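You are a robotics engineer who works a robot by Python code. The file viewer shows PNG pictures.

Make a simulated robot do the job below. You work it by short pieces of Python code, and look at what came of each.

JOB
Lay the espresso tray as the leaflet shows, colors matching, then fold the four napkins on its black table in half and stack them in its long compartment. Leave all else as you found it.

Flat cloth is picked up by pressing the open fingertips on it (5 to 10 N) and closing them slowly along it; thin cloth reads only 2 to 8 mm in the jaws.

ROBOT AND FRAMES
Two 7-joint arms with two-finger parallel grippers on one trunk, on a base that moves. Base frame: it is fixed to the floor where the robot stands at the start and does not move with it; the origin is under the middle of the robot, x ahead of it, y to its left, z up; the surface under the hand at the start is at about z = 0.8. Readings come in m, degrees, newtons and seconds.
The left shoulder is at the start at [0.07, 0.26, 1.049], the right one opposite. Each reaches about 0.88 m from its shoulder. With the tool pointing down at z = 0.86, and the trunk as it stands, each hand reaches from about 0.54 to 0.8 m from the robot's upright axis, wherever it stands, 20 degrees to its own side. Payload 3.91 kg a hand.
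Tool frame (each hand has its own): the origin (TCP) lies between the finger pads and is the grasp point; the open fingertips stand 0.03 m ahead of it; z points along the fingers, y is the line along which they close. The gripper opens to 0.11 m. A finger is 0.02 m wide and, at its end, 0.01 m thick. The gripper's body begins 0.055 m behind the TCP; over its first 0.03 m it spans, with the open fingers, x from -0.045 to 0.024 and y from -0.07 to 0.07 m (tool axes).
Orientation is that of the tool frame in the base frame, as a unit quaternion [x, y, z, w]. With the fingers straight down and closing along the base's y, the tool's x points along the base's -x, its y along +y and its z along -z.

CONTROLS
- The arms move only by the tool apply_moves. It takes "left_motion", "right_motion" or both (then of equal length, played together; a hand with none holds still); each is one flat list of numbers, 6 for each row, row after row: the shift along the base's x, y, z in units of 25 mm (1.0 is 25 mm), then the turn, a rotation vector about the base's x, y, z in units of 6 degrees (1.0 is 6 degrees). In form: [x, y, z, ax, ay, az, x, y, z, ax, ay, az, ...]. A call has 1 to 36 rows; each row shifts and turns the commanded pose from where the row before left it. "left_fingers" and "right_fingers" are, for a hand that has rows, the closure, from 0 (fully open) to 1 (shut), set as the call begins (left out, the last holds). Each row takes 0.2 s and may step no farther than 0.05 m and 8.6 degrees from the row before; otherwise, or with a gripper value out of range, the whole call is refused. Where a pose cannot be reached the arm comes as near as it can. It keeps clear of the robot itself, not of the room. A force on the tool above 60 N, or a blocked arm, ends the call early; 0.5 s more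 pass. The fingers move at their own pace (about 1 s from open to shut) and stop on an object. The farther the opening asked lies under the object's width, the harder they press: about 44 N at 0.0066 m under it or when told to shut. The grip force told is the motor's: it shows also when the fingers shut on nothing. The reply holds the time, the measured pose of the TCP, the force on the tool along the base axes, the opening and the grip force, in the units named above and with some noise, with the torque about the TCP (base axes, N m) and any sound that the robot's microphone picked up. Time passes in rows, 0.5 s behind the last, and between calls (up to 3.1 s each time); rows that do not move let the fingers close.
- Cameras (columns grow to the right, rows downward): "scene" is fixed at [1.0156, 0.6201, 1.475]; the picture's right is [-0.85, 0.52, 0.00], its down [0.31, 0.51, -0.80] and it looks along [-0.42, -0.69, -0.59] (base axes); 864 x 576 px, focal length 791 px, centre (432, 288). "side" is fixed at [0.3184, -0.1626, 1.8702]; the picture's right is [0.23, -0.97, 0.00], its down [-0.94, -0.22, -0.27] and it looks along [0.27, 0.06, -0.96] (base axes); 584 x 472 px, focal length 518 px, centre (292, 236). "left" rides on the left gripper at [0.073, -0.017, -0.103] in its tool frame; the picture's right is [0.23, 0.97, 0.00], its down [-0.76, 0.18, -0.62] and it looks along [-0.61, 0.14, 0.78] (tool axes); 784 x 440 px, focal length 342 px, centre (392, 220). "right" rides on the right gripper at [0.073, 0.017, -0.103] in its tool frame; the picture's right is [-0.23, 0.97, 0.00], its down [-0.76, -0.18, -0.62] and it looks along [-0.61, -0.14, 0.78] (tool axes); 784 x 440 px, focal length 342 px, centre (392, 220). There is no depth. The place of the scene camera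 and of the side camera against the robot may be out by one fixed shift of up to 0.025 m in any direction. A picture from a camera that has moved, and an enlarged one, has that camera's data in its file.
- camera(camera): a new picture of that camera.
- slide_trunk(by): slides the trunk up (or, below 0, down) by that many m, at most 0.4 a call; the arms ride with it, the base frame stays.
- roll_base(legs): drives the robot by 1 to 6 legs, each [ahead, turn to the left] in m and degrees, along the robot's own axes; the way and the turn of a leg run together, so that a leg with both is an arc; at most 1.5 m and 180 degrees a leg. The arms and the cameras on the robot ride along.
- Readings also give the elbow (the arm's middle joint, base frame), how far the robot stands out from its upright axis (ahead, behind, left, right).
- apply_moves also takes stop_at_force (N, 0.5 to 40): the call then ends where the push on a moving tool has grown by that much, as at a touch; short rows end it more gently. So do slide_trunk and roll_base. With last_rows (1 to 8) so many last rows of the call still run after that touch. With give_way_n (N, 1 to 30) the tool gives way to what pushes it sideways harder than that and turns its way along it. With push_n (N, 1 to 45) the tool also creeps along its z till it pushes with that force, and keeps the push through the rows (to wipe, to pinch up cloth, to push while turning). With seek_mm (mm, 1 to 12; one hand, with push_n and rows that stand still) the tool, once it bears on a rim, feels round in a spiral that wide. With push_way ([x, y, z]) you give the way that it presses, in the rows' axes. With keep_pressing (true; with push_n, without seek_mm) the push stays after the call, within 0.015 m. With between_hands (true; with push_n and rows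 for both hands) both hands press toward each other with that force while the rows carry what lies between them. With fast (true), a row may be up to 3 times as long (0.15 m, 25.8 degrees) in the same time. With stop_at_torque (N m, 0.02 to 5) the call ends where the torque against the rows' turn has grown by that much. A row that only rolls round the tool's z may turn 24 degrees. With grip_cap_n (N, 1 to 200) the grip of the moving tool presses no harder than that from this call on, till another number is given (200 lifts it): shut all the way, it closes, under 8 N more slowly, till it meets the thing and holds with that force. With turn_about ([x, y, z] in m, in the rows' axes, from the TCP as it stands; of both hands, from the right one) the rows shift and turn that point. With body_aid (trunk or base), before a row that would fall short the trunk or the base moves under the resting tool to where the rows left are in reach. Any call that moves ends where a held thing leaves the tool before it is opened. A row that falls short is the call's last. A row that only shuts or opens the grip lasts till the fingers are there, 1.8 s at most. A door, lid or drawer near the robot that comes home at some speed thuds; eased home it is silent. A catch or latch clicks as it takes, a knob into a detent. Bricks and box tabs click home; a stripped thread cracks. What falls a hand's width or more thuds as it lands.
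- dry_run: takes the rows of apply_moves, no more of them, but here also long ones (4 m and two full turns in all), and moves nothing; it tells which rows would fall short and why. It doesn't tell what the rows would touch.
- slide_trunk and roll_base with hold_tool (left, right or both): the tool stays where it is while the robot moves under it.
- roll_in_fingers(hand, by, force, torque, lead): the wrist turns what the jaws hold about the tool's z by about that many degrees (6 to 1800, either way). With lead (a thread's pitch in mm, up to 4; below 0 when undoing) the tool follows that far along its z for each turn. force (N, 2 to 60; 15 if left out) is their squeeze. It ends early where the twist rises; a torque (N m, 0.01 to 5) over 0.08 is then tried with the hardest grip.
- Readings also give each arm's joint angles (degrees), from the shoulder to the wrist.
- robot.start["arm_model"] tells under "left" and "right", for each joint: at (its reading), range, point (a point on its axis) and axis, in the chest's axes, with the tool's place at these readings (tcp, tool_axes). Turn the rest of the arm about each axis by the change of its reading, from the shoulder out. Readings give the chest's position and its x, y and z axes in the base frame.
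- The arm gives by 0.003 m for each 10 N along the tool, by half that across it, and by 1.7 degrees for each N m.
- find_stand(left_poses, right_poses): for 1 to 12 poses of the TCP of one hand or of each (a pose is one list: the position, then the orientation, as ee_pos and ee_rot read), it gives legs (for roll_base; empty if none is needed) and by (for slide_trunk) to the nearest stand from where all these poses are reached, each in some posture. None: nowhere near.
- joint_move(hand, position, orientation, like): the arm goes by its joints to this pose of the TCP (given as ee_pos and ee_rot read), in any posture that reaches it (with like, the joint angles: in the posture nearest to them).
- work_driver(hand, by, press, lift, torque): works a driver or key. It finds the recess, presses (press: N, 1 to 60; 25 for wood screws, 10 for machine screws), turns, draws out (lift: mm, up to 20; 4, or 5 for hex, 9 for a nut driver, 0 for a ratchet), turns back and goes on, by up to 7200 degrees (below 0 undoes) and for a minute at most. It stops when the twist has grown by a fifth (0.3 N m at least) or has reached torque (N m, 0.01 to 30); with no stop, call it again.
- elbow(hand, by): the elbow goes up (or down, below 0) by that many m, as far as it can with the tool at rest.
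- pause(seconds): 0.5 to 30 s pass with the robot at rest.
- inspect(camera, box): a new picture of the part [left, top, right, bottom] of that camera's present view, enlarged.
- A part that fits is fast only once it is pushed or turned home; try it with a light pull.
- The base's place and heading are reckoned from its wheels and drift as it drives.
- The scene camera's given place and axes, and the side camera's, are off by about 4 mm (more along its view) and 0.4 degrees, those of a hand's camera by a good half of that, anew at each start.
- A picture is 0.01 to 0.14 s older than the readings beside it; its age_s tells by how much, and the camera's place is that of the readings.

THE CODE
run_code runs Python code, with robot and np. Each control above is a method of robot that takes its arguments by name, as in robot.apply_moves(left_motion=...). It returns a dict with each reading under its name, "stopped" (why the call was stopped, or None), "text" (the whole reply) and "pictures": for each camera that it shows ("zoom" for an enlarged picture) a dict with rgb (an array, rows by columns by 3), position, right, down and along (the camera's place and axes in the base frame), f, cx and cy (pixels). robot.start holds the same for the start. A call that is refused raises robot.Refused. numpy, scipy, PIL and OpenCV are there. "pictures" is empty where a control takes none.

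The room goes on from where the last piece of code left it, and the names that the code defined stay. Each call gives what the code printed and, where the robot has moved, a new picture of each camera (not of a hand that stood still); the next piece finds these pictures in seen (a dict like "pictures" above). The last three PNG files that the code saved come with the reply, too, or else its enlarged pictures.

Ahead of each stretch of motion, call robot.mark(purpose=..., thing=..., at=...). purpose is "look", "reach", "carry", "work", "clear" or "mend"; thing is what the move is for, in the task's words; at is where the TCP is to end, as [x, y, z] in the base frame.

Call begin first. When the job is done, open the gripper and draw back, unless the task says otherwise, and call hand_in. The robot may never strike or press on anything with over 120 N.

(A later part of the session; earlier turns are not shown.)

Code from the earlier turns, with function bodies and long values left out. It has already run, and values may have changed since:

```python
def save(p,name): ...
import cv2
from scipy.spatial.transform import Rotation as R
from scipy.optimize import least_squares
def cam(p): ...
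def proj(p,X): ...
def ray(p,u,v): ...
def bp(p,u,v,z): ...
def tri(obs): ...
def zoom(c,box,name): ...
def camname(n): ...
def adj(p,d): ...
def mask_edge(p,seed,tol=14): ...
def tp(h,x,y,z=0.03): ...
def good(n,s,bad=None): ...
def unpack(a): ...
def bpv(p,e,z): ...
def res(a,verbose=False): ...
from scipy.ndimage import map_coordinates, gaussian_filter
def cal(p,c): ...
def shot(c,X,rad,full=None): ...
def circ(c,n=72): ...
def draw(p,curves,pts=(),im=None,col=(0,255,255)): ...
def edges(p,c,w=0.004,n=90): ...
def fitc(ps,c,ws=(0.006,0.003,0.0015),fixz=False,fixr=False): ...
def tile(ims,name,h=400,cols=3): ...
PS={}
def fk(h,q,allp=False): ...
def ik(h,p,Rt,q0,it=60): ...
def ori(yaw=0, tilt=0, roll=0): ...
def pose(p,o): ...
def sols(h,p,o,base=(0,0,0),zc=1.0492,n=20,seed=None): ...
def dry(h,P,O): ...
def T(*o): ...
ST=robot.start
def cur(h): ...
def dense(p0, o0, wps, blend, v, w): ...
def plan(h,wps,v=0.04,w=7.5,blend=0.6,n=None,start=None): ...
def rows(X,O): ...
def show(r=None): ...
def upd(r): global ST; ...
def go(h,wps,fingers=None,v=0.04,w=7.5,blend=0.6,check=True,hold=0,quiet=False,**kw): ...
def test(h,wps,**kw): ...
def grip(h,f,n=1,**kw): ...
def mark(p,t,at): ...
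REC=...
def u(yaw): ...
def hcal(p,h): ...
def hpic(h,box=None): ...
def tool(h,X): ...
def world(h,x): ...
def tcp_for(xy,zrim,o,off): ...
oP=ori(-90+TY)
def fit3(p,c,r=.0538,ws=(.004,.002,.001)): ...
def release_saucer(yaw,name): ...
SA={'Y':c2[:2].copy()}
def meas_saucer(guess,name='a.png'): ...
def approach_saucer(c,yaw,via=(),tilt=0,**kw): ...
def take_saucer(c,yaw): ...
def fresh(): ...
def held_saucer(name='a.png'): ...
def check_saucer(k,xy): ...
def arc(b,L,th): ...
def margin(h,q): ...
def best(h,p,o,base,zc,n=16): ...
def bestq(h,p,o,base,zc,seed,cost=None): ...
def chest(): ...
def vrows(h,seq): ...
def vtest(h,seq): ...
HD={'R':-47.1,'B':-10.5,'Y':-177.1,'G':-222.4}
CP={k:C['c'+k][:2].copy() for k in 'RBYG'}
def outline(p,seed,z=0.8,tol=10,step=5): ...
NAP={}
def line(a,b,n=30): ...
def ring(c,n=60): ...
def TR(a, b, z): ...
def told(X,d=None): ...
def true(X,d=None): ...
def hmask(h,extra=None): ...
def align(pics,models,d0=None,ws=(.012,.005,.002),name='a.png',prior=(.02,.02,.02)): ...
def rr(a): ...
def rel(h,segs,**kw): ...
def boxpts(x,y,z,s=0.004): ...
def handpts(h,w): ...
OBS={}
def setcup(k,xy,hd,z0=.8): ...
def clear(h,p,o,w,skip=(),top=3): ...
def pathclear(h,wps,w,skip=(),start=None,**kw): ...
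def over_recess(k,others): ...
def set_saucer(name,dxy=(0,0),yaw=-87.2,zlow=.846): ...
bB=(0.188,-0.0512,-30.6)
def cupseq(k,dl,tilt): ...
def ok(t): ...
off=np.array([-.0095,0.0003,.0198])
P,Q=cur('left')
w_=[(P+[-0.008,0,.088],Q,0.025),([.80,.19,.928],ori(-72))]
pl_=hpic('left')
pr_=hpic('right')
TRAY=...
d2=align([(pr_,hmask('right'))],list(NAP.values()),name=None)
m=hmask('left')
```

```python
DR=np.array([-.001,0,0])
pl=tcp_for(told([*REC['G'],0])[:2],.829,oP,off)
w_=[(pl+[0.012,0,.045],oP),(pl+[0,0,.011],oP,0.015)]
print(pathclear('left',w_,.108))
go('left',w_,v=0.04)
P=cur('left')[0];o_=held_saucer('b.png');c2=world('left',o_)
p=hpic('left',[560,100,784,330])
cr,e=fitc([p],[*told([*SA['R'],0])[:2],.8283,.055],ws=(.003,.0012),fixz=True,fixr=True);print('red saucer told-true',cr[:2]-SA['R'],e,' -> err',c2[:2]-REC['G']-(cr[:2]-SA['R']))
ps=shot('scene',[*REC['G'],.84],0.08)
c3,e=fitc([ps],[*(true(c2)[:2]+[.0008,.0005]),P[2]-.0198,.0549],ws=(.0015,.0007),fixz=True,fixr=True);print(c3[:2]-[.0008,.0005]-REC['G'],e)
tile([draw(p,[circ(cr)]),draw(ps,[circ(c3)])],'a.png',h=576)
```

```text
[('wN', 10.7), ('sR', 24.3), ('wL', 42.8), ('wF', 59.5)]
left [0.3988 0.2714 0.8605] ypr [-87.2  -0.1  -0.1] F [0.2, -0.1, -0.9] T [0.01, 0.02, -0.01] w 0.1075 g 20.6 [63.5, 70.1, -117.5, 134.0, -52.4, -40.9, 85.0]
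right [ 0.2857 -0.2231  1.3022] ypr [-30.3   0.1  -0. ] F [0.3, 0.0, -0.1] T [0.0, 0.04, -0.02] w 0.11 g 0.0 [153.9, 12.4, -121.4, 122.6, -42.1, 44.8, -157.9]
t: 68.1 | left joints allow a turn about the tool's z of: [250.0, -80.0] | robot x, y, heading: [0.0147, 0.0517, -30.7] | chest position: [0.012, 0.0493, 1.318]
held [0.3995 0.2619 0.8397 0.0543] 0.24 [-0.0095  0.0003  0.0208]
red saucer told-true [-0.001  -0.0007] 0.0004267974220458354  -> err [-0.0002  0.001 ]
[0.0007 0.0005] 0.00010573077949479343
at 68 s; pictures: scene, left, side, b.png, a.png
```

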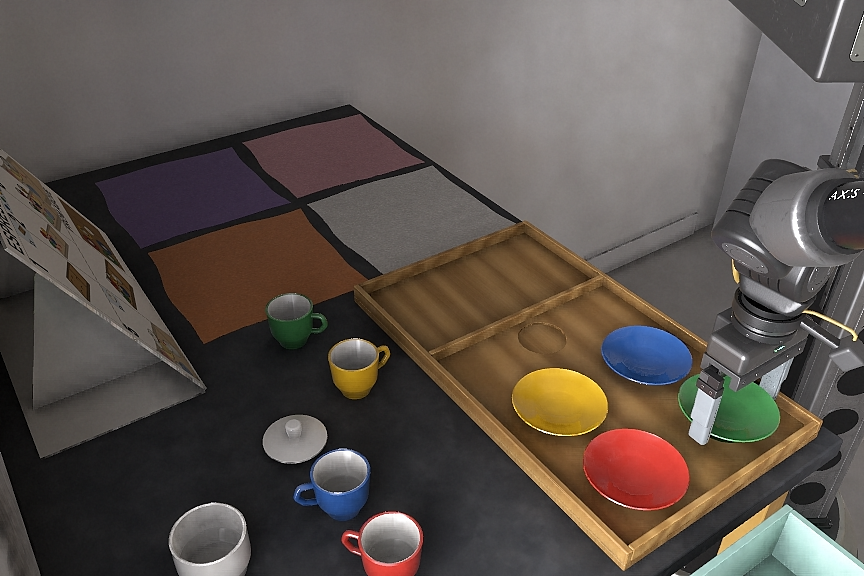

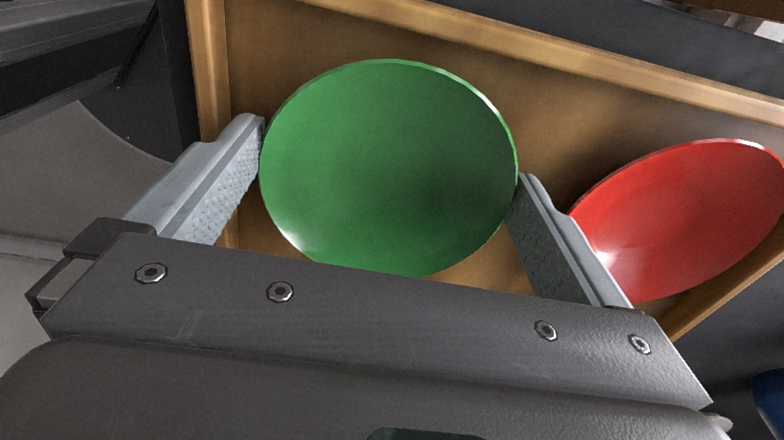

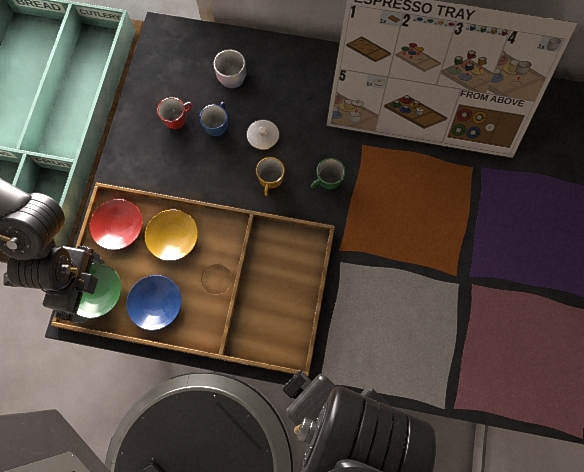

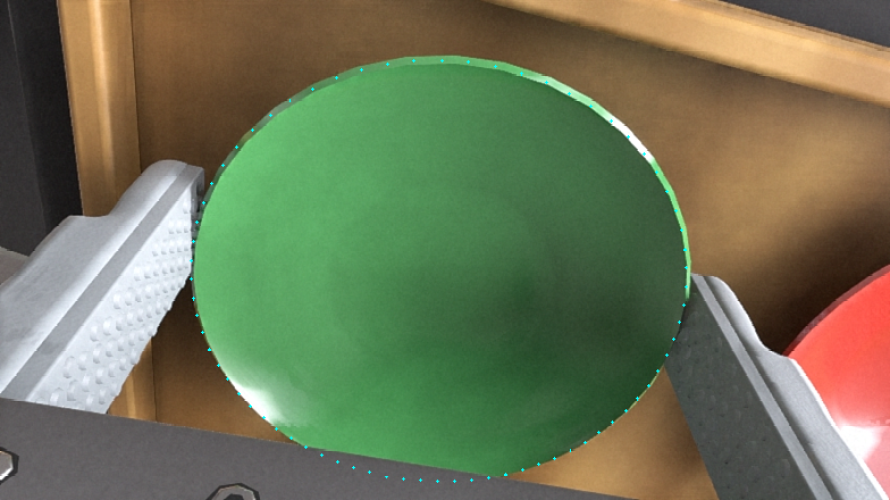

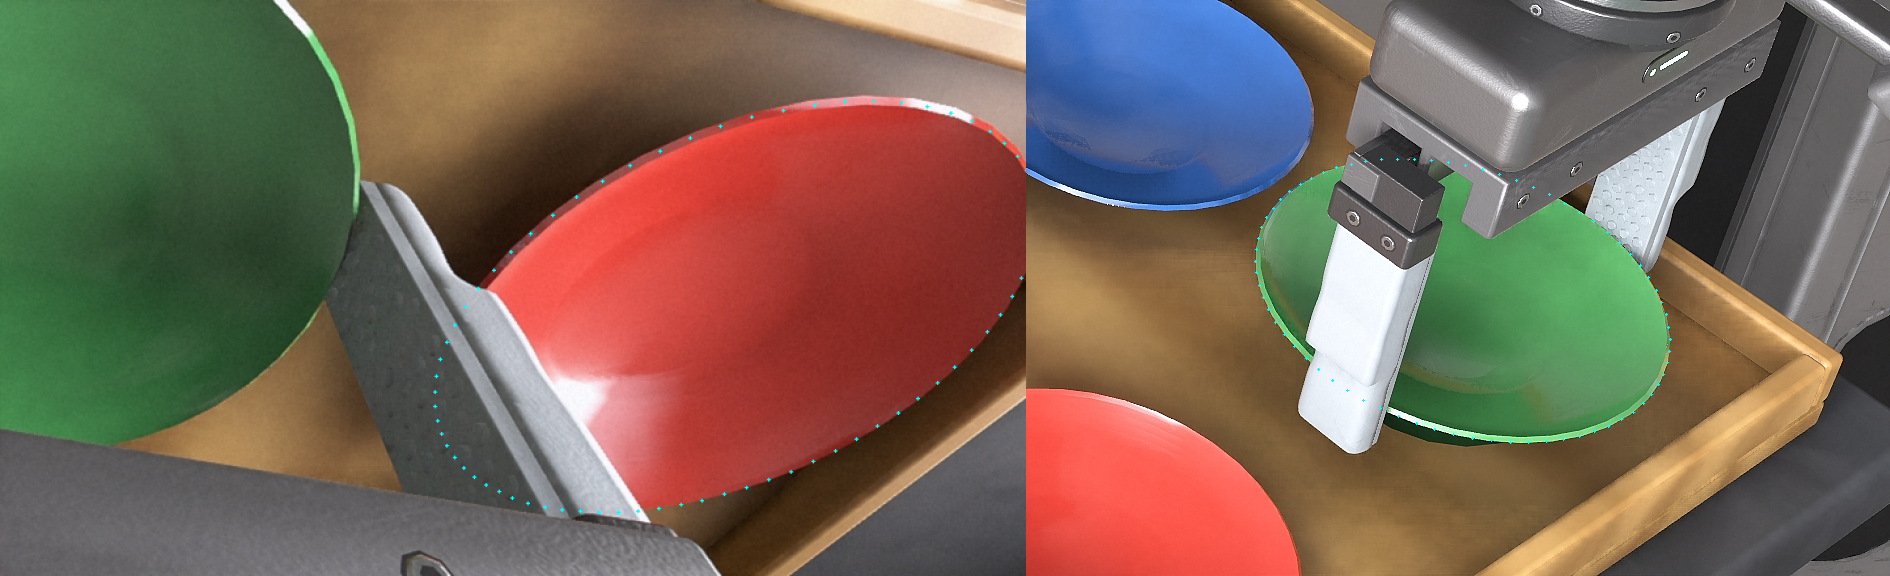

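```python
set_saucer('green saucer',(0,-.0006))
c2,c3=check_saucer('G',REC['G']);SA['G']=c3[:2]-[.0008,.0005];SA['B']=np.array([.4073,.1412])
OBS['sG']=('c',*SA['G'],.055,.83)
def gpose(xy,zg,o,back=0): return np.r_[xy[:2],zg]-o.apply([0,0,.013+back])
CG={'R':(0,10),'B':(0,15),'Y':(-10,-15),'G':(20,-25)}
for k,(dl,t) in CG.items():
    o=ori(HD[k]+dl,t);sk=['c'+k]+(['cR','hR0','hR1'] if k!='R' else [])
    print(k,[[(float(a),b) for a,b in clear('left',gpose(told([*CP[k],0]),.843,o,bk),o,.08,skip=sk,top=2)] for bk in(0,.02,.05)])
    o=ori(-87.2+dl,t)
    print('  place',[[(float(a),b) for a,b in clear('left',gpose(told([*SA[k],0]),.856,o,bk),o,.08,top=2)] for bk in(0,)])
```

```text
STOPPED stopped in row 5 (left hand): the force on the tool changed by as much as was asked; the commanded pose now lies on the row's line, as far along as the tool got
left [0.3988 0.2713 0.8498] ypr [-87.2  -0.1  -0.1] F [0.0, 0.7, -1.4] T [-0.09, -0.01, -0.01] w 0.1075 g 20.3 [61.5, 69.5, -117.2, 132.3, -50.2, -41.3, 83.0]
right [ 0.2862 -0.2228  1.302 ] ypr [-30.3   0.1  -0.1] F [0.1, -0.1, -0.2] T [0.01, -0.01, -0.01] w 0.11 g 0.0 [153.9, 12.4, -121.4, 122.6, -42.1, 44.8, -157.9]
t: 69.7 | left joints allow a turn about the tool's z of: [250.0, -90.0] | robot x, y, heading: [0.0147, 0.0517, -30.7] | chest position: [0.0125, 0.0497, 1.3179] | stopped in row 5 (left hand): the force on the tool changed by as much as was asked; the commanded pose now lies on the row's line, as far along as the tool got
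left [0.3989 0.2714 0.8497] ypr [-87.2  -0.1  -0.1] F [-0.1, 0.5, -0.1] T [-0.07, -0.02, 0.0] w 0.11 g 0.1 [61.5, 69.6, -117.2, 132.2, -50.1, -41.2, 82.8]
right [ 0.2858 -0.223   1.3022] ypr [-30.3   0.1  -0. ] F [0.3, -0.1, -0.2] T [0.0, 0.03, 0.0] w 0.11 g 0.1 [153.9, 12.4, -121.4, 122.6, -42.1, 44.8, -157.9]
t: 70.3 | left joints allow a turn about the tool's z of: [250.0, -90.0] | robot x, y, heading: [0.0147, 0.0517, -30.7] | chest position: [0.0121, 0.0495, 1.318]
[0.399  0.2603 0.8272 0.055 ] 0.00020055552851465028
scene [0.4015 0.2622 0.8295 0.0549] 6.587297941100176e-05 [0.0008 0.0006]
R [[(29.7, 'cB'), (41.2, 'hR0')], [(33.2, 'cB'), (43.1, 'hR0')], [(43.3, 'cB'), (53.1, 'hR0')]]
  place [[(7.5, 'sR'), (27.8, 'wF')]]
B [[(23.9, 'lid'), (40.6, 'hB0')], [(39.7, 'lid'), (43.3, 'hB0')], [(54.9, 'hB0'), (60.5, 'hB1')]]
  place [[(7.0, 'sB'), (27.4, 'wN')]]
Y [[(34.3, 'hG1'), (34.9, 'hY0')], [(35.4, 'hY0'), (39.6, 'hY1')], [(39.2, 'hY0'), (42.2, 'hY1')]]
  place [[(7.0, 'sY'), (28.6, 'wF')]]
G [[(27.3, 'hG0'), (29.2, 'cY')], [(27.8, 'hG0'), (30.3, 'hG1')], [(30.4, 'hG0'), (31.7, 'hG1')]]
  place [[(6.4, 'sG'), (28.6, 'wN')]]
at 72 s; pictures: scene, left, side, a.png
```

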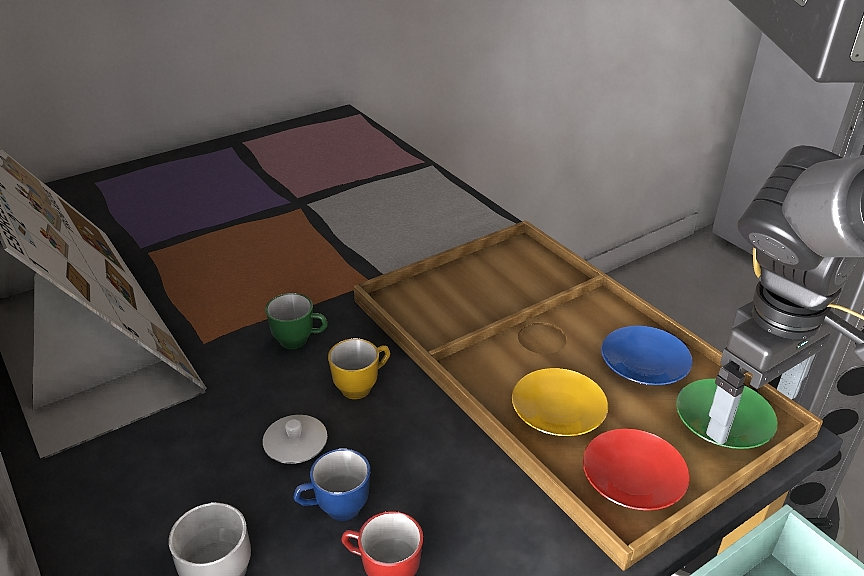

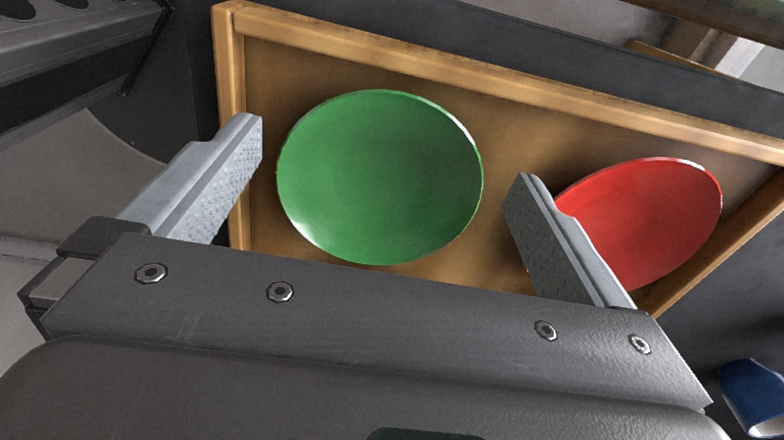

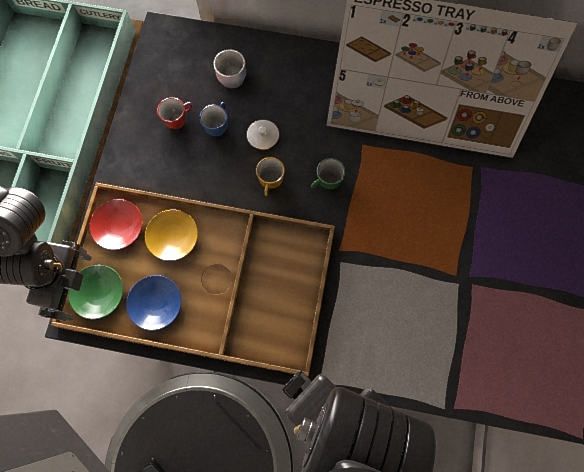

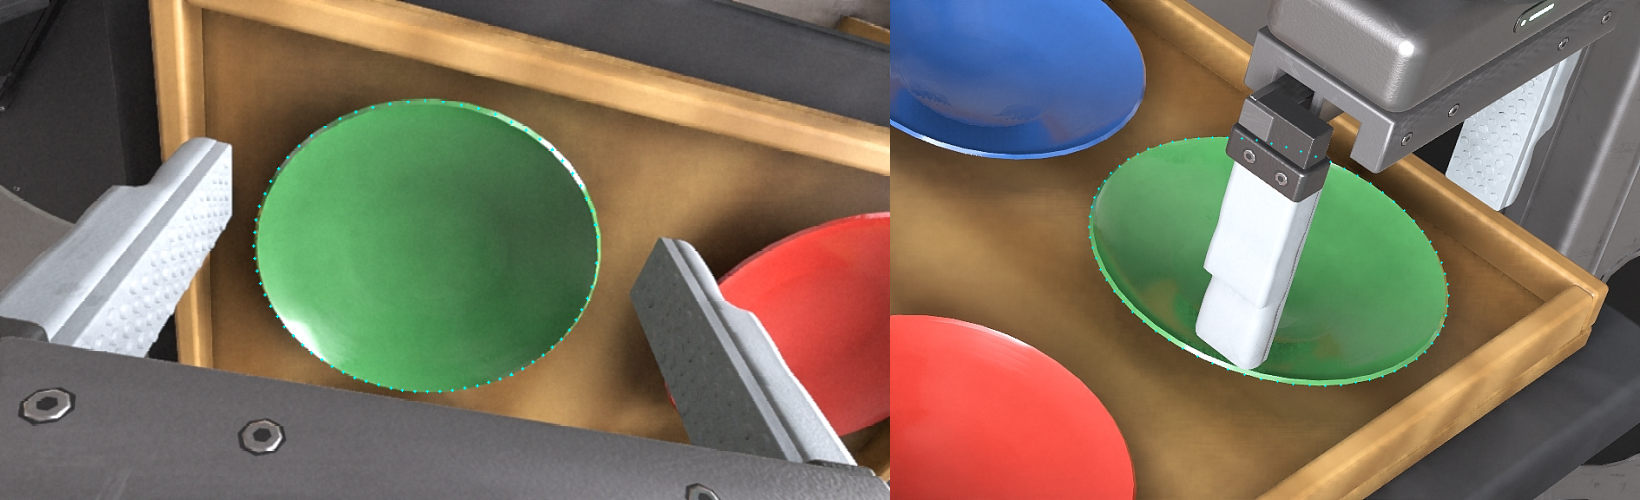

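```python
DR=np.array([-.0015,-.0005,0])
NM={'R':'red','B':'blue','Y':'yellow','G':'green'}
def approach_cup(k,via):
    dl,t=CG[k];o=ori(HD[k]+dl,t);c=told([*CP[k],0])
    w_=list(via)+[(gpose(c,.843,o,.065),o),(gpose(c,.843,o,.04),o,0.02)]
    print(pathclear('left',w_,.08))
    mark('reach',NM[k]+' cup',gpose(c,.843,o))
    go('left',w_,fingers=0.27,v=0.045,w=8.3)
    return meas_cup(c,.8555)
def meas_cup(c,z,name='a.png',r=.0272):
    p0=hpic('left');uu,vv=proj(p0,[c[0],c[1],z])[0]
    p=hpic('left',[int(max(0,uu-130)),int(max(0,vv-110)),int(min(784,uu+130)),int(min(440,vv+110))])
    cz,e=fitc([p],[c[0],c[1],z,r],ws=(.003,.002,.001),fixz=True);print('cup',cz,round(e*1e3,2),'vs guess',cz[:2]-c[:2])
    tile([draw(p,[circ(cz)])],name,h=500);return cz
cz=approach_cup('R',[([.47,.29,.925],ori(-80,2))])
```

```text
[('cR', 13.5), ('sG', 19.6), ('wL', 32.5), ('wN', 33.5)]
left [0.8096 0.233  0.895 ] ypr [-47.5  -9.9   0.1] F [0.2, 0.3, 0.3] T [-0.04, 0.03, 0.0] w 0.081 g 0.1 [76.9, 47.8, -105.4, 47.0, -55.4, 12.3, 77.5]
right [ 0.2856 -0.2227  1.3023] ypr [-30.3   0.1  -0. ] F [0.2, -0.2, -0.6] T [0.01, 0.02, -0.01] w 0.11 g 0.1 [153.8, 12.4, -121.4, 122.6, -42.0, 44.7, -157.8]
t: 74.7 | left joints allow a turn about the tool's z of: [270.0, -120.0] | robot x, y, heading: [0.0146, 0.0517, -30.7] | chest position: [0.0119, 0.0497, 1.3185]
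cup [0.815  0.2266 0.8555 0.0282] 0.2 vs guess [-0.0006  0.0008]
at 75 s; pictures: scene, left, side, a.png
```

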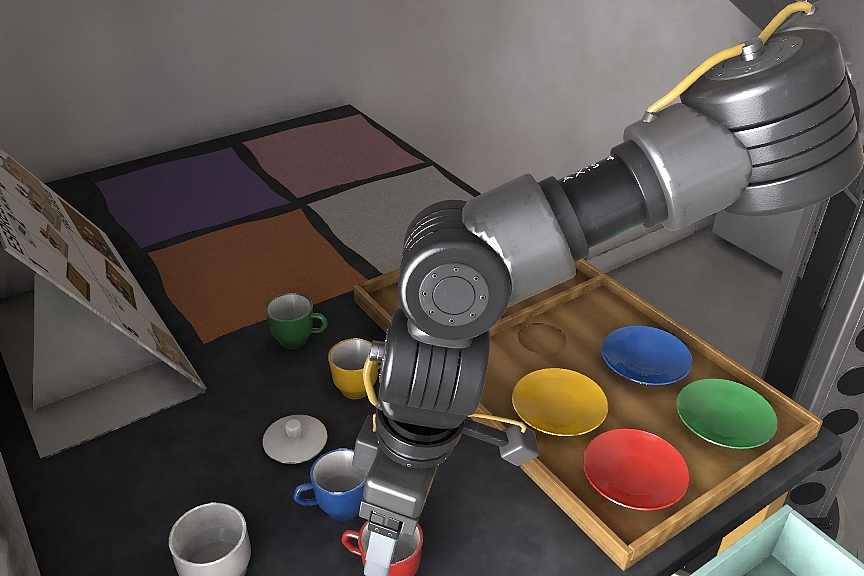

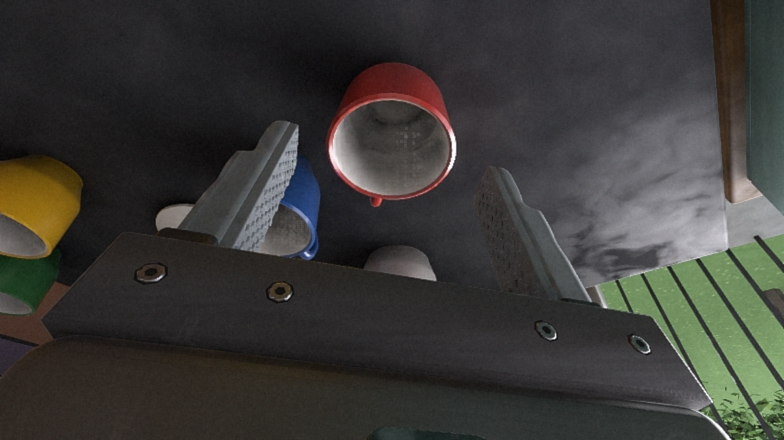

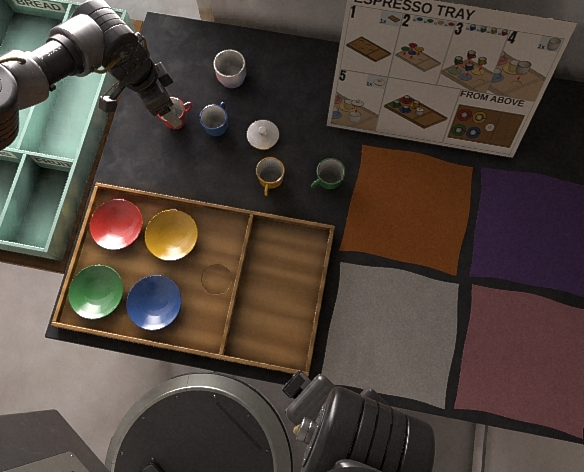

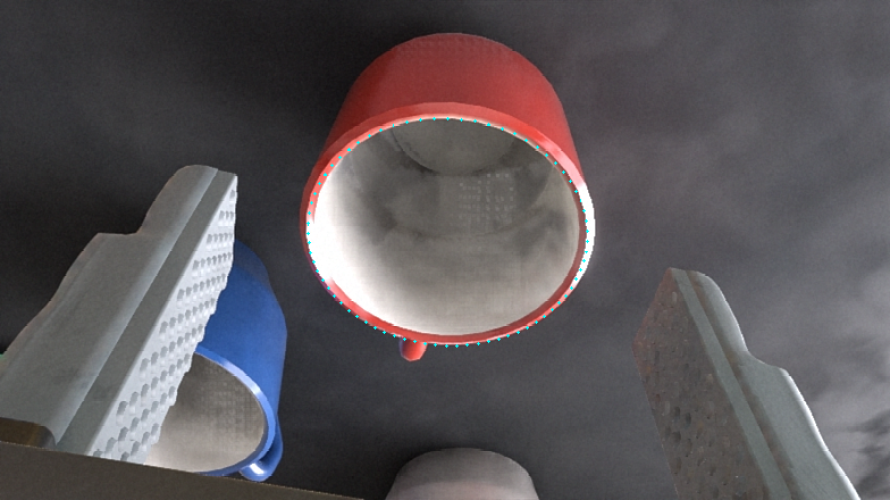

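```python
def fit_inner(p,c,z,r=.027,ws=(.005,.002),mask=None):
    lab=cv2.cvtColor(np.asarray(p['rgb']).astype(np.uint8),cv2.COLOR_RGB2LAB).astype(float)
    ch=gaussian_filter(np.hypot(lab[...,1]-128,lab[...,2]-128),1);H,W=ch.shape
    a=np.array([c[0],c[1],r])
    for w in ws:
        E=[];rs=np.linspace(-w,w,41)
        for t in np.linspace(0,2*np.pi,90,endpoint=False):
            X=np.stack([a[0]+(a[2]+rs)*np.cos(t),a[1]+(a[2]+rs)*np.sin(t),np.full(41,z)],1);uv=proj(p,X)
            if uv.min()<2 or uv[:,0].max()>W-2 or uv[:,1].max()>H-2:continue
            g=np.gradient(map_coordinates(ch,[uv[:,1]-.5,uv[:,0]-.5],order=1));i=np.argmax(g)
            if g[i]>0.3:E.append(X[i])
        E=np.array(E)
        f=least_squares(lambda a:np.hypot(E[:,0]-a[0],E[:,1]-a[1])-a[2],a,loss='cauchy',f_scale=.0003,x_scale=.001);a=f.x
    return np.array([a[0],a[1],z,a[2]]),np.median(np.abs(f.fun))
def meas_cup(c,z,name='a.png',r=.027):
    p0=hpic('left');uu,vv=proj(p0,[c[0],c[1],z])[0]
    p=hpic('left',[int(max(0,uu-130)),int(max(0,vv-110)),int(min(784,uu+130)),int(min(440,vv+110))])
    cz,e=fit_inner(p,c,z,r);print('cup',cz,round(e*1e3,2),'vs guess',cz[:2]-c[:2])
    if name:tile([draw(p,[circ(cz)])],name,h=500)
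    return cz
cz=meas_cup(told([*CP['R'],0]),.8555,'b.png')
def take_cup(k,cz):
    dl,t=CG[k];o=ori(HD[k]+dl,t)
    go('left',[(gpose(cz,.843,o),o,0.016)],blend=0.5,quiet=True)
    if np.abs(ST['left_contact_force']).max()>3:show();raise RuntimeError('force')
    grip('left',1.0,grip_cap_n=16)
    c=meas_cup(cz,.8555);return tool('left',c[:3])
co=take_cup('R',cz);print(co)
```

```text
cup [0.8135 0.2276 0.8555 0.0267] 0.1 vs guess [-0.0021  0.0017]
left [0.812  0.229  0.8557] ypr [-47.  -10.    0.1] F [0.4, 0.6, 0.5] T [-0.03, 0.04, -0.01] w 0.058 g 12.5 [71.9, 43.0, -105.8, 37.8, -51.6, 15.7, 75.9]
right [ 0.2858 -0.2229  1.3022] ypr [-30.3   0.1  -0. ] F [0.0, 0.2, -0.2] T [-0.04, 0.0, -0.02] w 0.11 g 0.1 [153.8, 12.4, -121.4, 122.6, -42.0, 44.7, -157.8]
t: 78.4 | left joints allow a turn about the tool's z of: [270.0, -140.0] | robot x, y, heading: [0.0147, 0.0517, -30.7] | chest position: [0.0121, 0.0495, 1.3185]
cup [0.813  0.2274 0.8555 0.0266] 0.18 vs guess [-0.0005 -0.0002]
[-0.0018 -0.0003  0.0005]
at 78 s; pictures: scene, left, side, b.png, a.png
```

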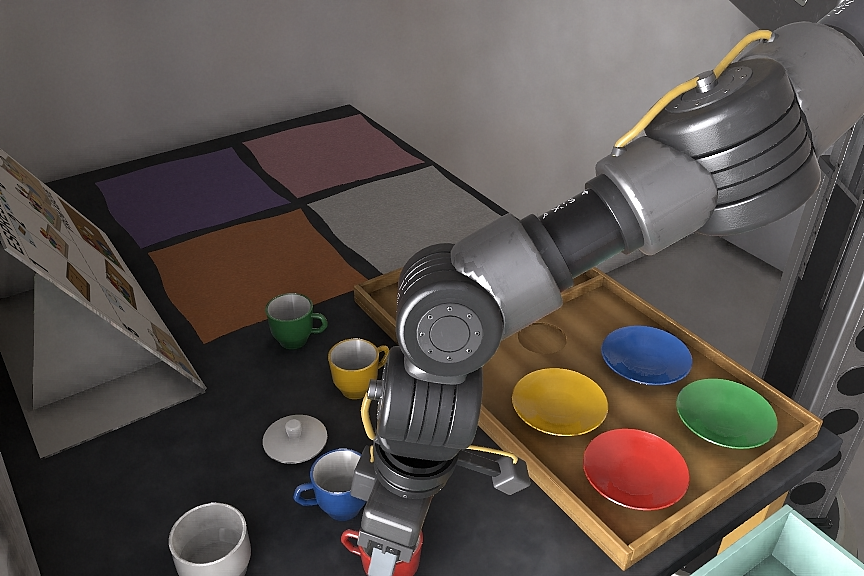

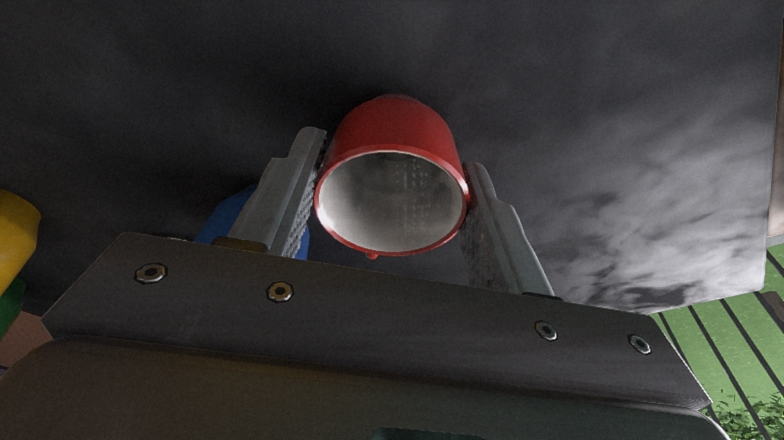

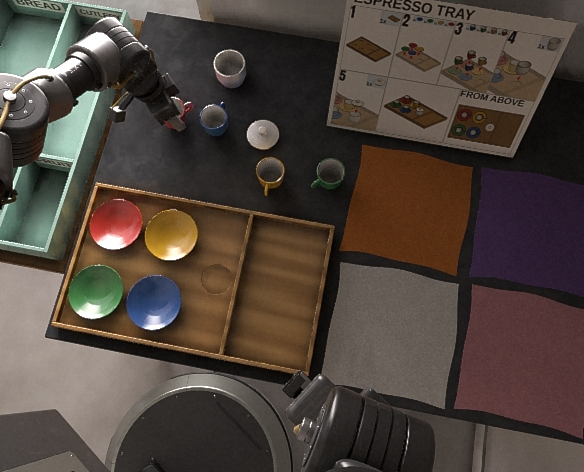

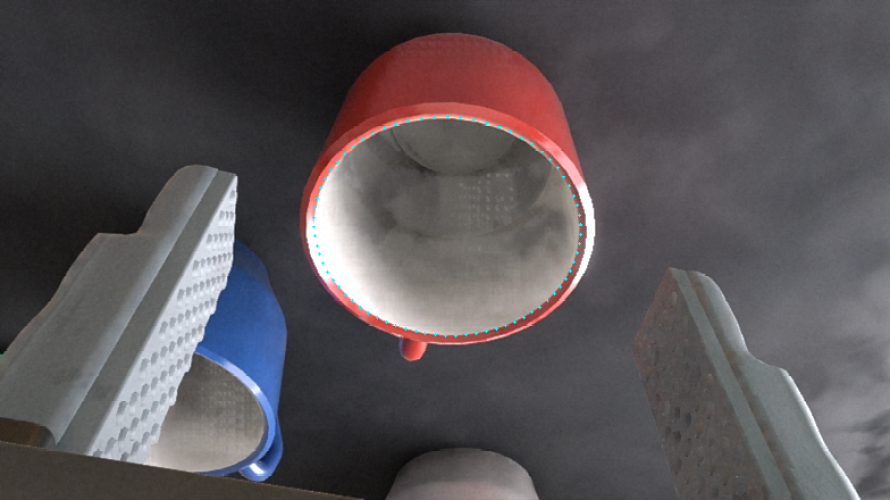

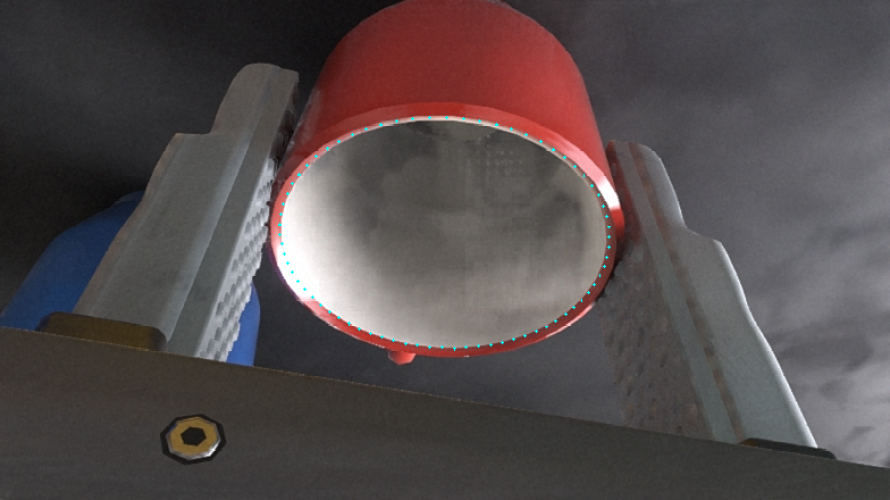

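```python
def carry_cup(k,co,lift=0.055,via=None):
    dl,t=CG[k];o=ori(-87.2+dl,t);P,Q=cur('left')
    tgt=told([*SA[k],0]);pl=tcp_for(tgt[:2],.8555+.013,o,co)
    for n in('c'+k,'h%s0'%k,'h%s1'%k):OBS.pop(n,None)
    w_=[(P+[0,0,lift],Q,0.022)]+(via or [])+[(np.r_[pl[:2],P[2]+lift+.003],o),(pl+[0,0,.012],o,0.016)]
    print(pathclear('left',w_,.058))
    mark('carry',NM[k]+' cup',pl)
    go('left',w_,v=0.04,w=8)
    return over_saucer(k,co)
def over_saucer(k,co):
    tgt=told([*SA[k],0]);rim=world('left',co)
    c=meas_cup(rim,rim[2],None);p=hpic('left',[220,0,560,270])
    m=np.zeros(p['rgb'].shape[:2],np.uint8)
    s,e=fitc([p],[tgt[0],tgt[1],.8285,.055],ws=(.003,.0012),fixz=True,fixr=True)
    print('saucer told',s[:2],'vs model',s[:2]-tgt[:2],round(e*1e3,2),' cup-saucer',c[:2]-s[:2])
    ps=shot('scene',[*SA[k],.85],0.08);cs,e=fit_inner(ps,true(rim),rim[2]);print('scene cup-saucer',cs[:2]-[.0008,.0005]-SA[k],cs[3])
    tile([draw(p,[circ(c),circ(s)]),draw(ps,[circ(cs)])],'a.png',h=500)
    return c[:2]-s[:2],cs[:2]-[.0008,.0005]-SA[k]
e1,e2=carry_cup('R',co)
```

```text
[('sR', 19.4), ('cB', 35.0), ('wF', 42.9), ('sG', 54.5)]
left [0.5431 0.2696 0.8807] ypr [-87.  -10.2  -0.3] F [0.0, 0.3, -1.0] T [-0.05, 0.0, 0.0] w 0.058 g 13.1 [69.5, 77.5, -107.0, 113.6, -47.6, -13.2, 62.2]
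right [ 0.2855 -0.2227  1.3023] ypr [-30.3   0.1  -0. ] F [0.2, 0.1, -0.2] T [-0.02, 0.02, 0.0] w 0.11 g 0.0 [153.9, 12.4, -121.4, 122.6, -42.1, 44.8, -157.9]
t: 81.3 | left joints allow a turn about the tool's z of: [230.0, -110.0] | robot x, y, heading: [0.0147, 0.0517, -30.7] | chest position: [0.0118, 0.0498, 1.3182]
cup [0.543  0.2677 0.8805 0.0266] 0.13 vs guess [ 0.0001 -0.    ]
saucer told [0.5442 0.2663] vs model [ 0.0007 -0.0013] 0.29  cup-saucer [-0.0012  0.0015]
scene cup-saucer [ 0.0008 -0.0019] 0.027568799709792778
at 81 s; pictures: scene, left, side, a.png
```

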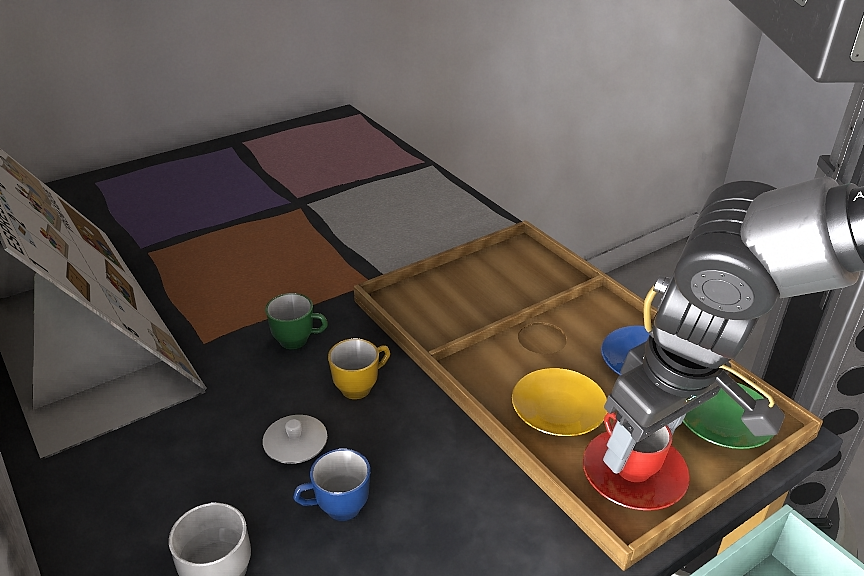

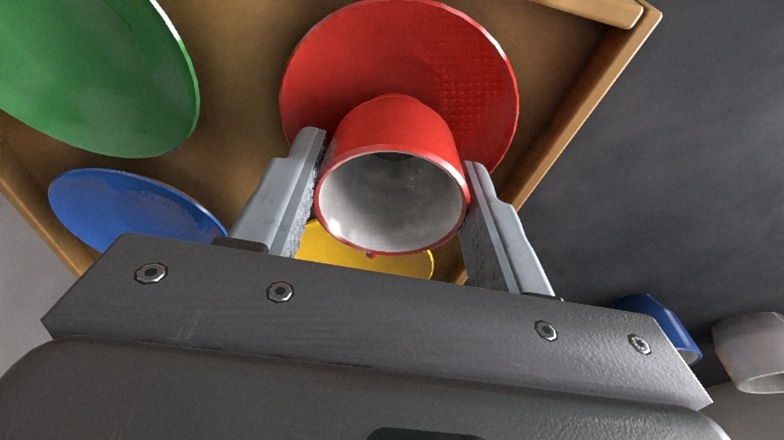

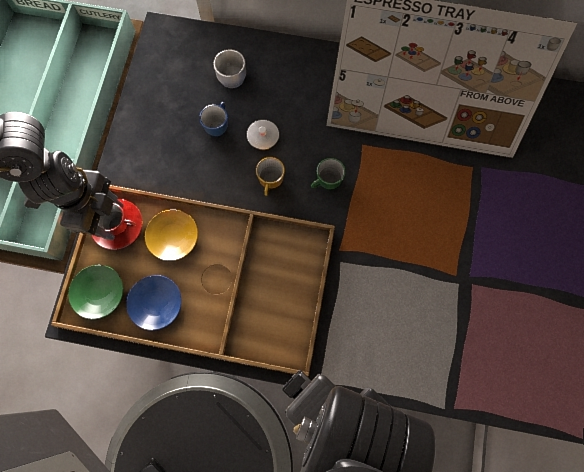

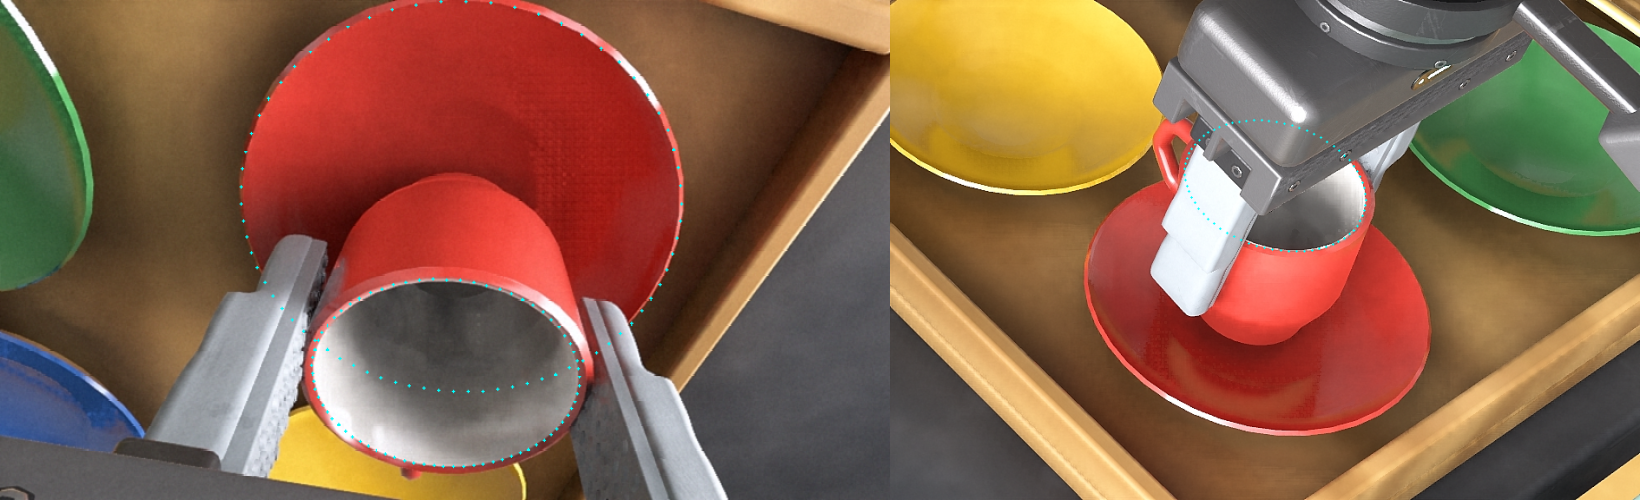

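```python
def set_cup(k,co,d=(0,0)):
    dl,t=CG[k];o=ori(-87.2+dl,t);P,Q=cur('left');zr=world('left',co)[2]
    go('left',[(P+[d[0],d[1],.873-zr],o,0.004),(P+[d[0],d[1],.8635-zr],o,0.003)],blend=0,stop_at_force=3)
    zr=world('left',co)[2];print('rim z at touch',zr)
    if not ST['stopped'] or zr>.872: raise RuntimeError('touch not as expected')
    P,Q=cur('left');mark('clear',NM[k]+' cup',P-o.apply([0,0,.05]))
    grip('left',0.27)
    setcup(k,SA[k],-87.2,.813)
    return [(P-o.apply([0,0,.06]),o,0.03)]
def check_cup(k,name='b.png'):
    ps=shot('scene',[*SA[k],.85],0.08);pd=shot('side',[*SA[k],.85],0.08);out=[]
    for p in(ps,pd):
        try:
            c,e=fit_inner(p,SA[k],.8685);print(k,c[:2]-SA[k],c[3],round(e*1e3,2))
        except Exception as ex:c=np.r_[SA[k],.8685,.027];print('no fit')
        out.append(draw(p,[circ(c),np.array([np.r_[c[:2],.861]+r_*u(-87.2) for r_ in np.linspace(.03,.06,8)])]))
    tile(out,name,h=450)
via=set_cup('R',co,(0.0005,0))
cz=approach_cup('B',via)
check_cup('R')
```

```text
STOPPED stopped in row 4 (left hand): the force on the tool changed by as much as was asked; the commanded pose now lies on the row's line, as far along as the tool got
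left [0.5444 0.2703 0.8736] ypr [-87.  -10.2  -0.3] F [0.0, -0.2, 0.0] T [-0.01, -0.02, -0.01] w 0.058 g 13.3 [69.2, 77.0, -108.0, 112.5, -46.1, -13.1, 61.5]
right [ 0.2857 -0.223   1.3021] ypr [-30.3   0.1  -0. ] F [0.3, -0.2, -0.1] T [0.01, 0.03, -0.01] w 0.11 g 0.1 [153.8, 12.4, -121.4, 122.6, -42.1, 44.8, -157.9]
t: 82.6 | left joints allow a turn about the tool's z of: [230.0, -110.0] | robot x, y, heading: [0.0147, 0.0517, -30.7] | chest position: [0.012, 0.0495, 1.3182] | stopped in row 4 (left hand): the force on the tool changed by as much as was asked; the commanded pose now lies on the row's line, as far along as the tool got
rim z at touch 0.8734100290519176
Traceback (most recent call last):
  File "code55", line 19, in <module>
    via=set_cup('R',co,(0.0005,0))
  File "code55", line 6, in set_cup
    if not ST['stopped'] or zr>.872: raise RuntimeError('touch not as expected')
                                     ^^^^^^^^^^^^^^^^^^^^^^^^^^^^^^^^^^^^^^^^^^^
RuntimeError: touch not as expected
at 83 s; pictures: scene, left, side
```

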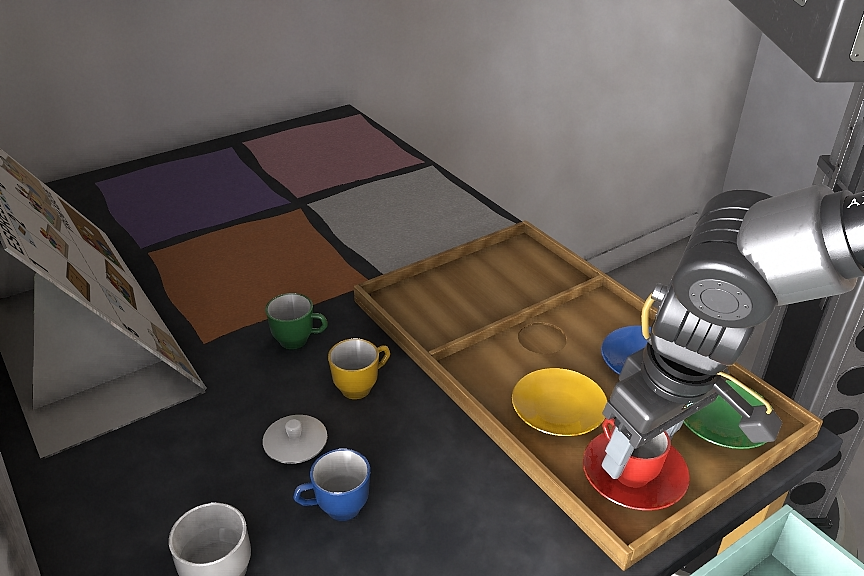

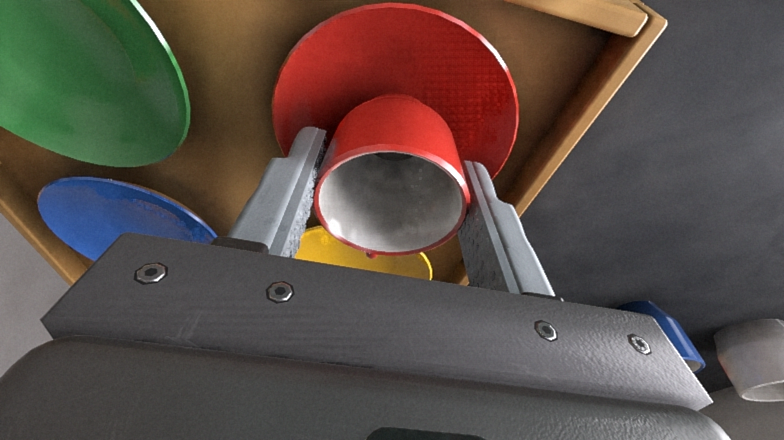

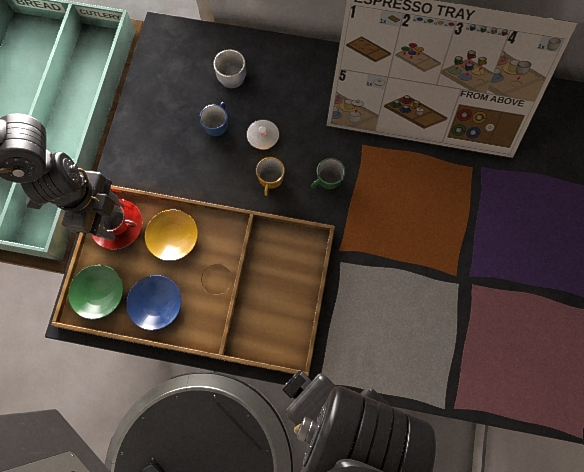

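```python
ps=shot('scene',[*SA['R'],.835],0.065)
p=hpic('left',[250,0,540,200])
tile([draw(ps,[circ([*(SA['R']+[.0008,.0005]),.8179,.019])]),p['rgb']],'a.png',h=520)
q=PS['sB'][0];tile([draw(q,[circ([.7104,.1514,.8084,r_]) for r_ in(.019,.024,.028)])],'b.png',h=700)
```

```text
at 83 s; pictures: a.png, b.png
```

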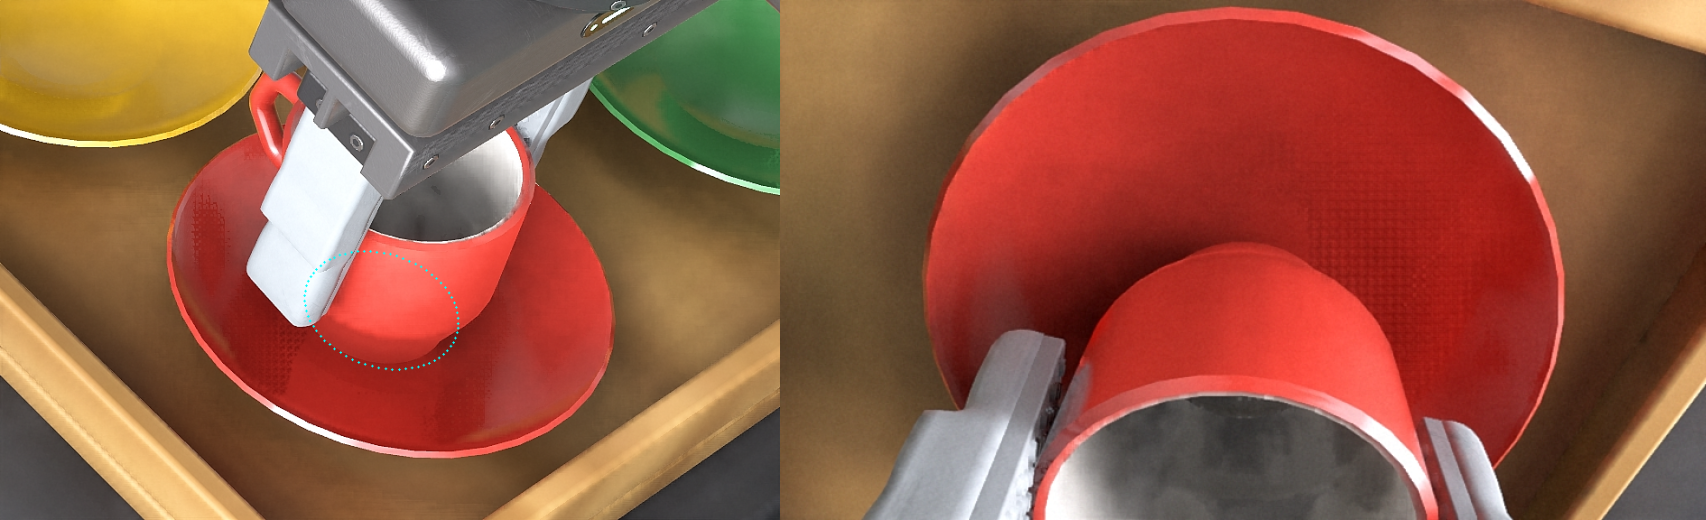

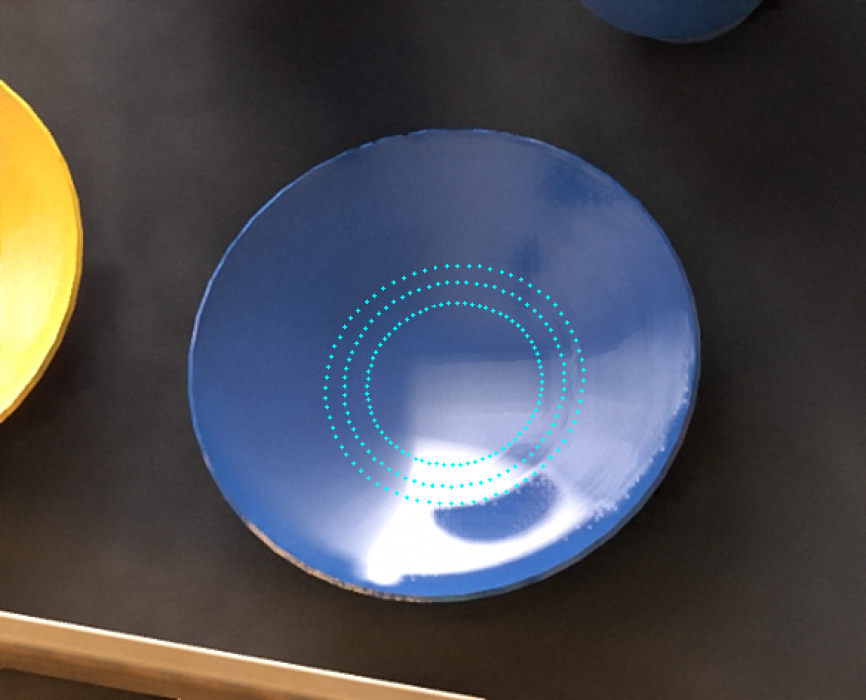

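```python
ZR=.8730
def let_cup(k):
    dl,t=CG[k];o=ori(-87.2+dl,t);P,Q=cur('left');mark('clear',NM[k]+' cup',P-o.apply([0,0,.05]))
    grip('left',0.27)
    setcup(k,SA[k],-87.2,.8175)
    return [(P-o.apply([0,0,.062]),o,0.03)]
def set_cup(k,co,d=(0,0)):
    dl,t=CG[k];o=ori(-87.2+dl,t);P,Q=cur('left');zr=world('left',co)[2]
    go('left',[(P+[d[0],d[1],ZR+.004-zr],o,0.004),(P+[d[0],d[1],ZR-.004-zr],o,0.003)],blend=0,stop_at_force=3)
    zr=world('left',co)[2];print('rim z at touch',zr)
    if not ST['stopped'] or zr>ZR+.003: raise RuntimeError('touch not as expected')
    return let_cup(k)
def check_cup(k,name='b.png'):
    ps=shot('scene',[*SA[k],.85],0.08);pd=shot('side',[*SA[k],.85],0.08);out=[]
    for p in(ps,pd):
        try:
            c,e=fit_inner(p,SA[k],ZR);print(k,c[:2]-SA[k],c[3],round(e*1e3,2))
        except Exception as ex:c=np.r_[SA[k],ZR,.027];print('no fit')
        out.append(draw(p,[circ(c),np.array([np.r_[c[:2],ZR-.007]+r_*u(-87.2) for r_ in np.linspace(.03,.06,8)])]))
    tile(out,name,h=450)
def carry_cup(k,co,lift=0.055,via=None):
    dl,t=CG[k];o=ori(-87.2+dl,t);P,Q=cur('left')
    tgt=told([*SA[k],0]);pl=tcp_for(tgt[:2],ZR,o,co)
    for n in('c'+k,'h%s0'%k,'h%s1'%k):OBS.pop(n,None)
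    w_=[(P+[0,0,lift],Q,0.022)]+(via or [])+[(np.r_[pl[:2],P[2]+lift+.003],o),(pl+[0,0,.009],o,0.016)]
    print(pathclear('left',w_,.058))
    mark('carry',NM[k]+' cup',pl)
    go('left',w_,v=0.04,w=8)
    return over_saucer(k,co)
via=let_cup('R')
cz=approach_cup('B',via)
check_cup('R')
```

```text
left [0.5439 0.2693 0.8734] ypr [-87.1  -9.7  -0.1] F [0.1, 0.0, 0.2] T [0.01, 0.02, -0.01] w 0.08 g 0.1 [69.2, 76.7, -108.1, 112.8, -46.4, -13.9, 61.9]
right [ 0.2857 -0.2231  1.3022] ypr [-30.3   0.1  -0. ] F [0.4, -0.2, 0.0] T [0.01, 0.05, -0.01] w 0.11 g 0.0 [153.8, 12.4, -121.4, 122.6, -42.1, 44.8, -157.9]
t: 83.1 | left joints allow a turn about the tool's z of: [230.0, -110.0] | robot x, y, heading: [0.0147, 0.0517, -30.7] | chest position: [0.012, 0.0494, 1.3182]
[('cR', 8.9), ('sR', 12.1), ('cB', 13.4), ('wF', 29.6)]
left [0.8057 0.1345 0.895 ] ypr [-10.4 -15.    0.2] F [0.1, 0.3, 0.6] T [-0.04, 0.04, -0.01] w 0.08 g 0.0 [74.2, 41.8, -95.2, 55.9, -58.0, -9.6, 123.2]
right [ 0.2856 -0.2233  1.3022] ypr [-30.3   0.1  -0. ] F [0.3, -0.1, -0.2] T [0.0, 0.04, 0.0] w 0.11 g 0.0 [153.9, 12.4, -121.4, 122.5, -42.1, 44.9, -157.9]
t: 86.6 | left joints allow a turn about the tool's z of: [320.0, -320.0] | robot x, y, heading: [0.0147, 0.0517, -30.7] | chest position: [0.0119, 0.0491, 1.3176]
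cup [0.8182 0.1322 0.8555 0.0266] 0.09 vs guess [-0.0005  0.0006]
R [ 0.002  -0.0007] 0.027290355117434897 0.17
R [ 0.0017 -0.0003] 0.027160786326710238 0.09
at 87 s; pictures: scene, left, side, a.png, b.png
```

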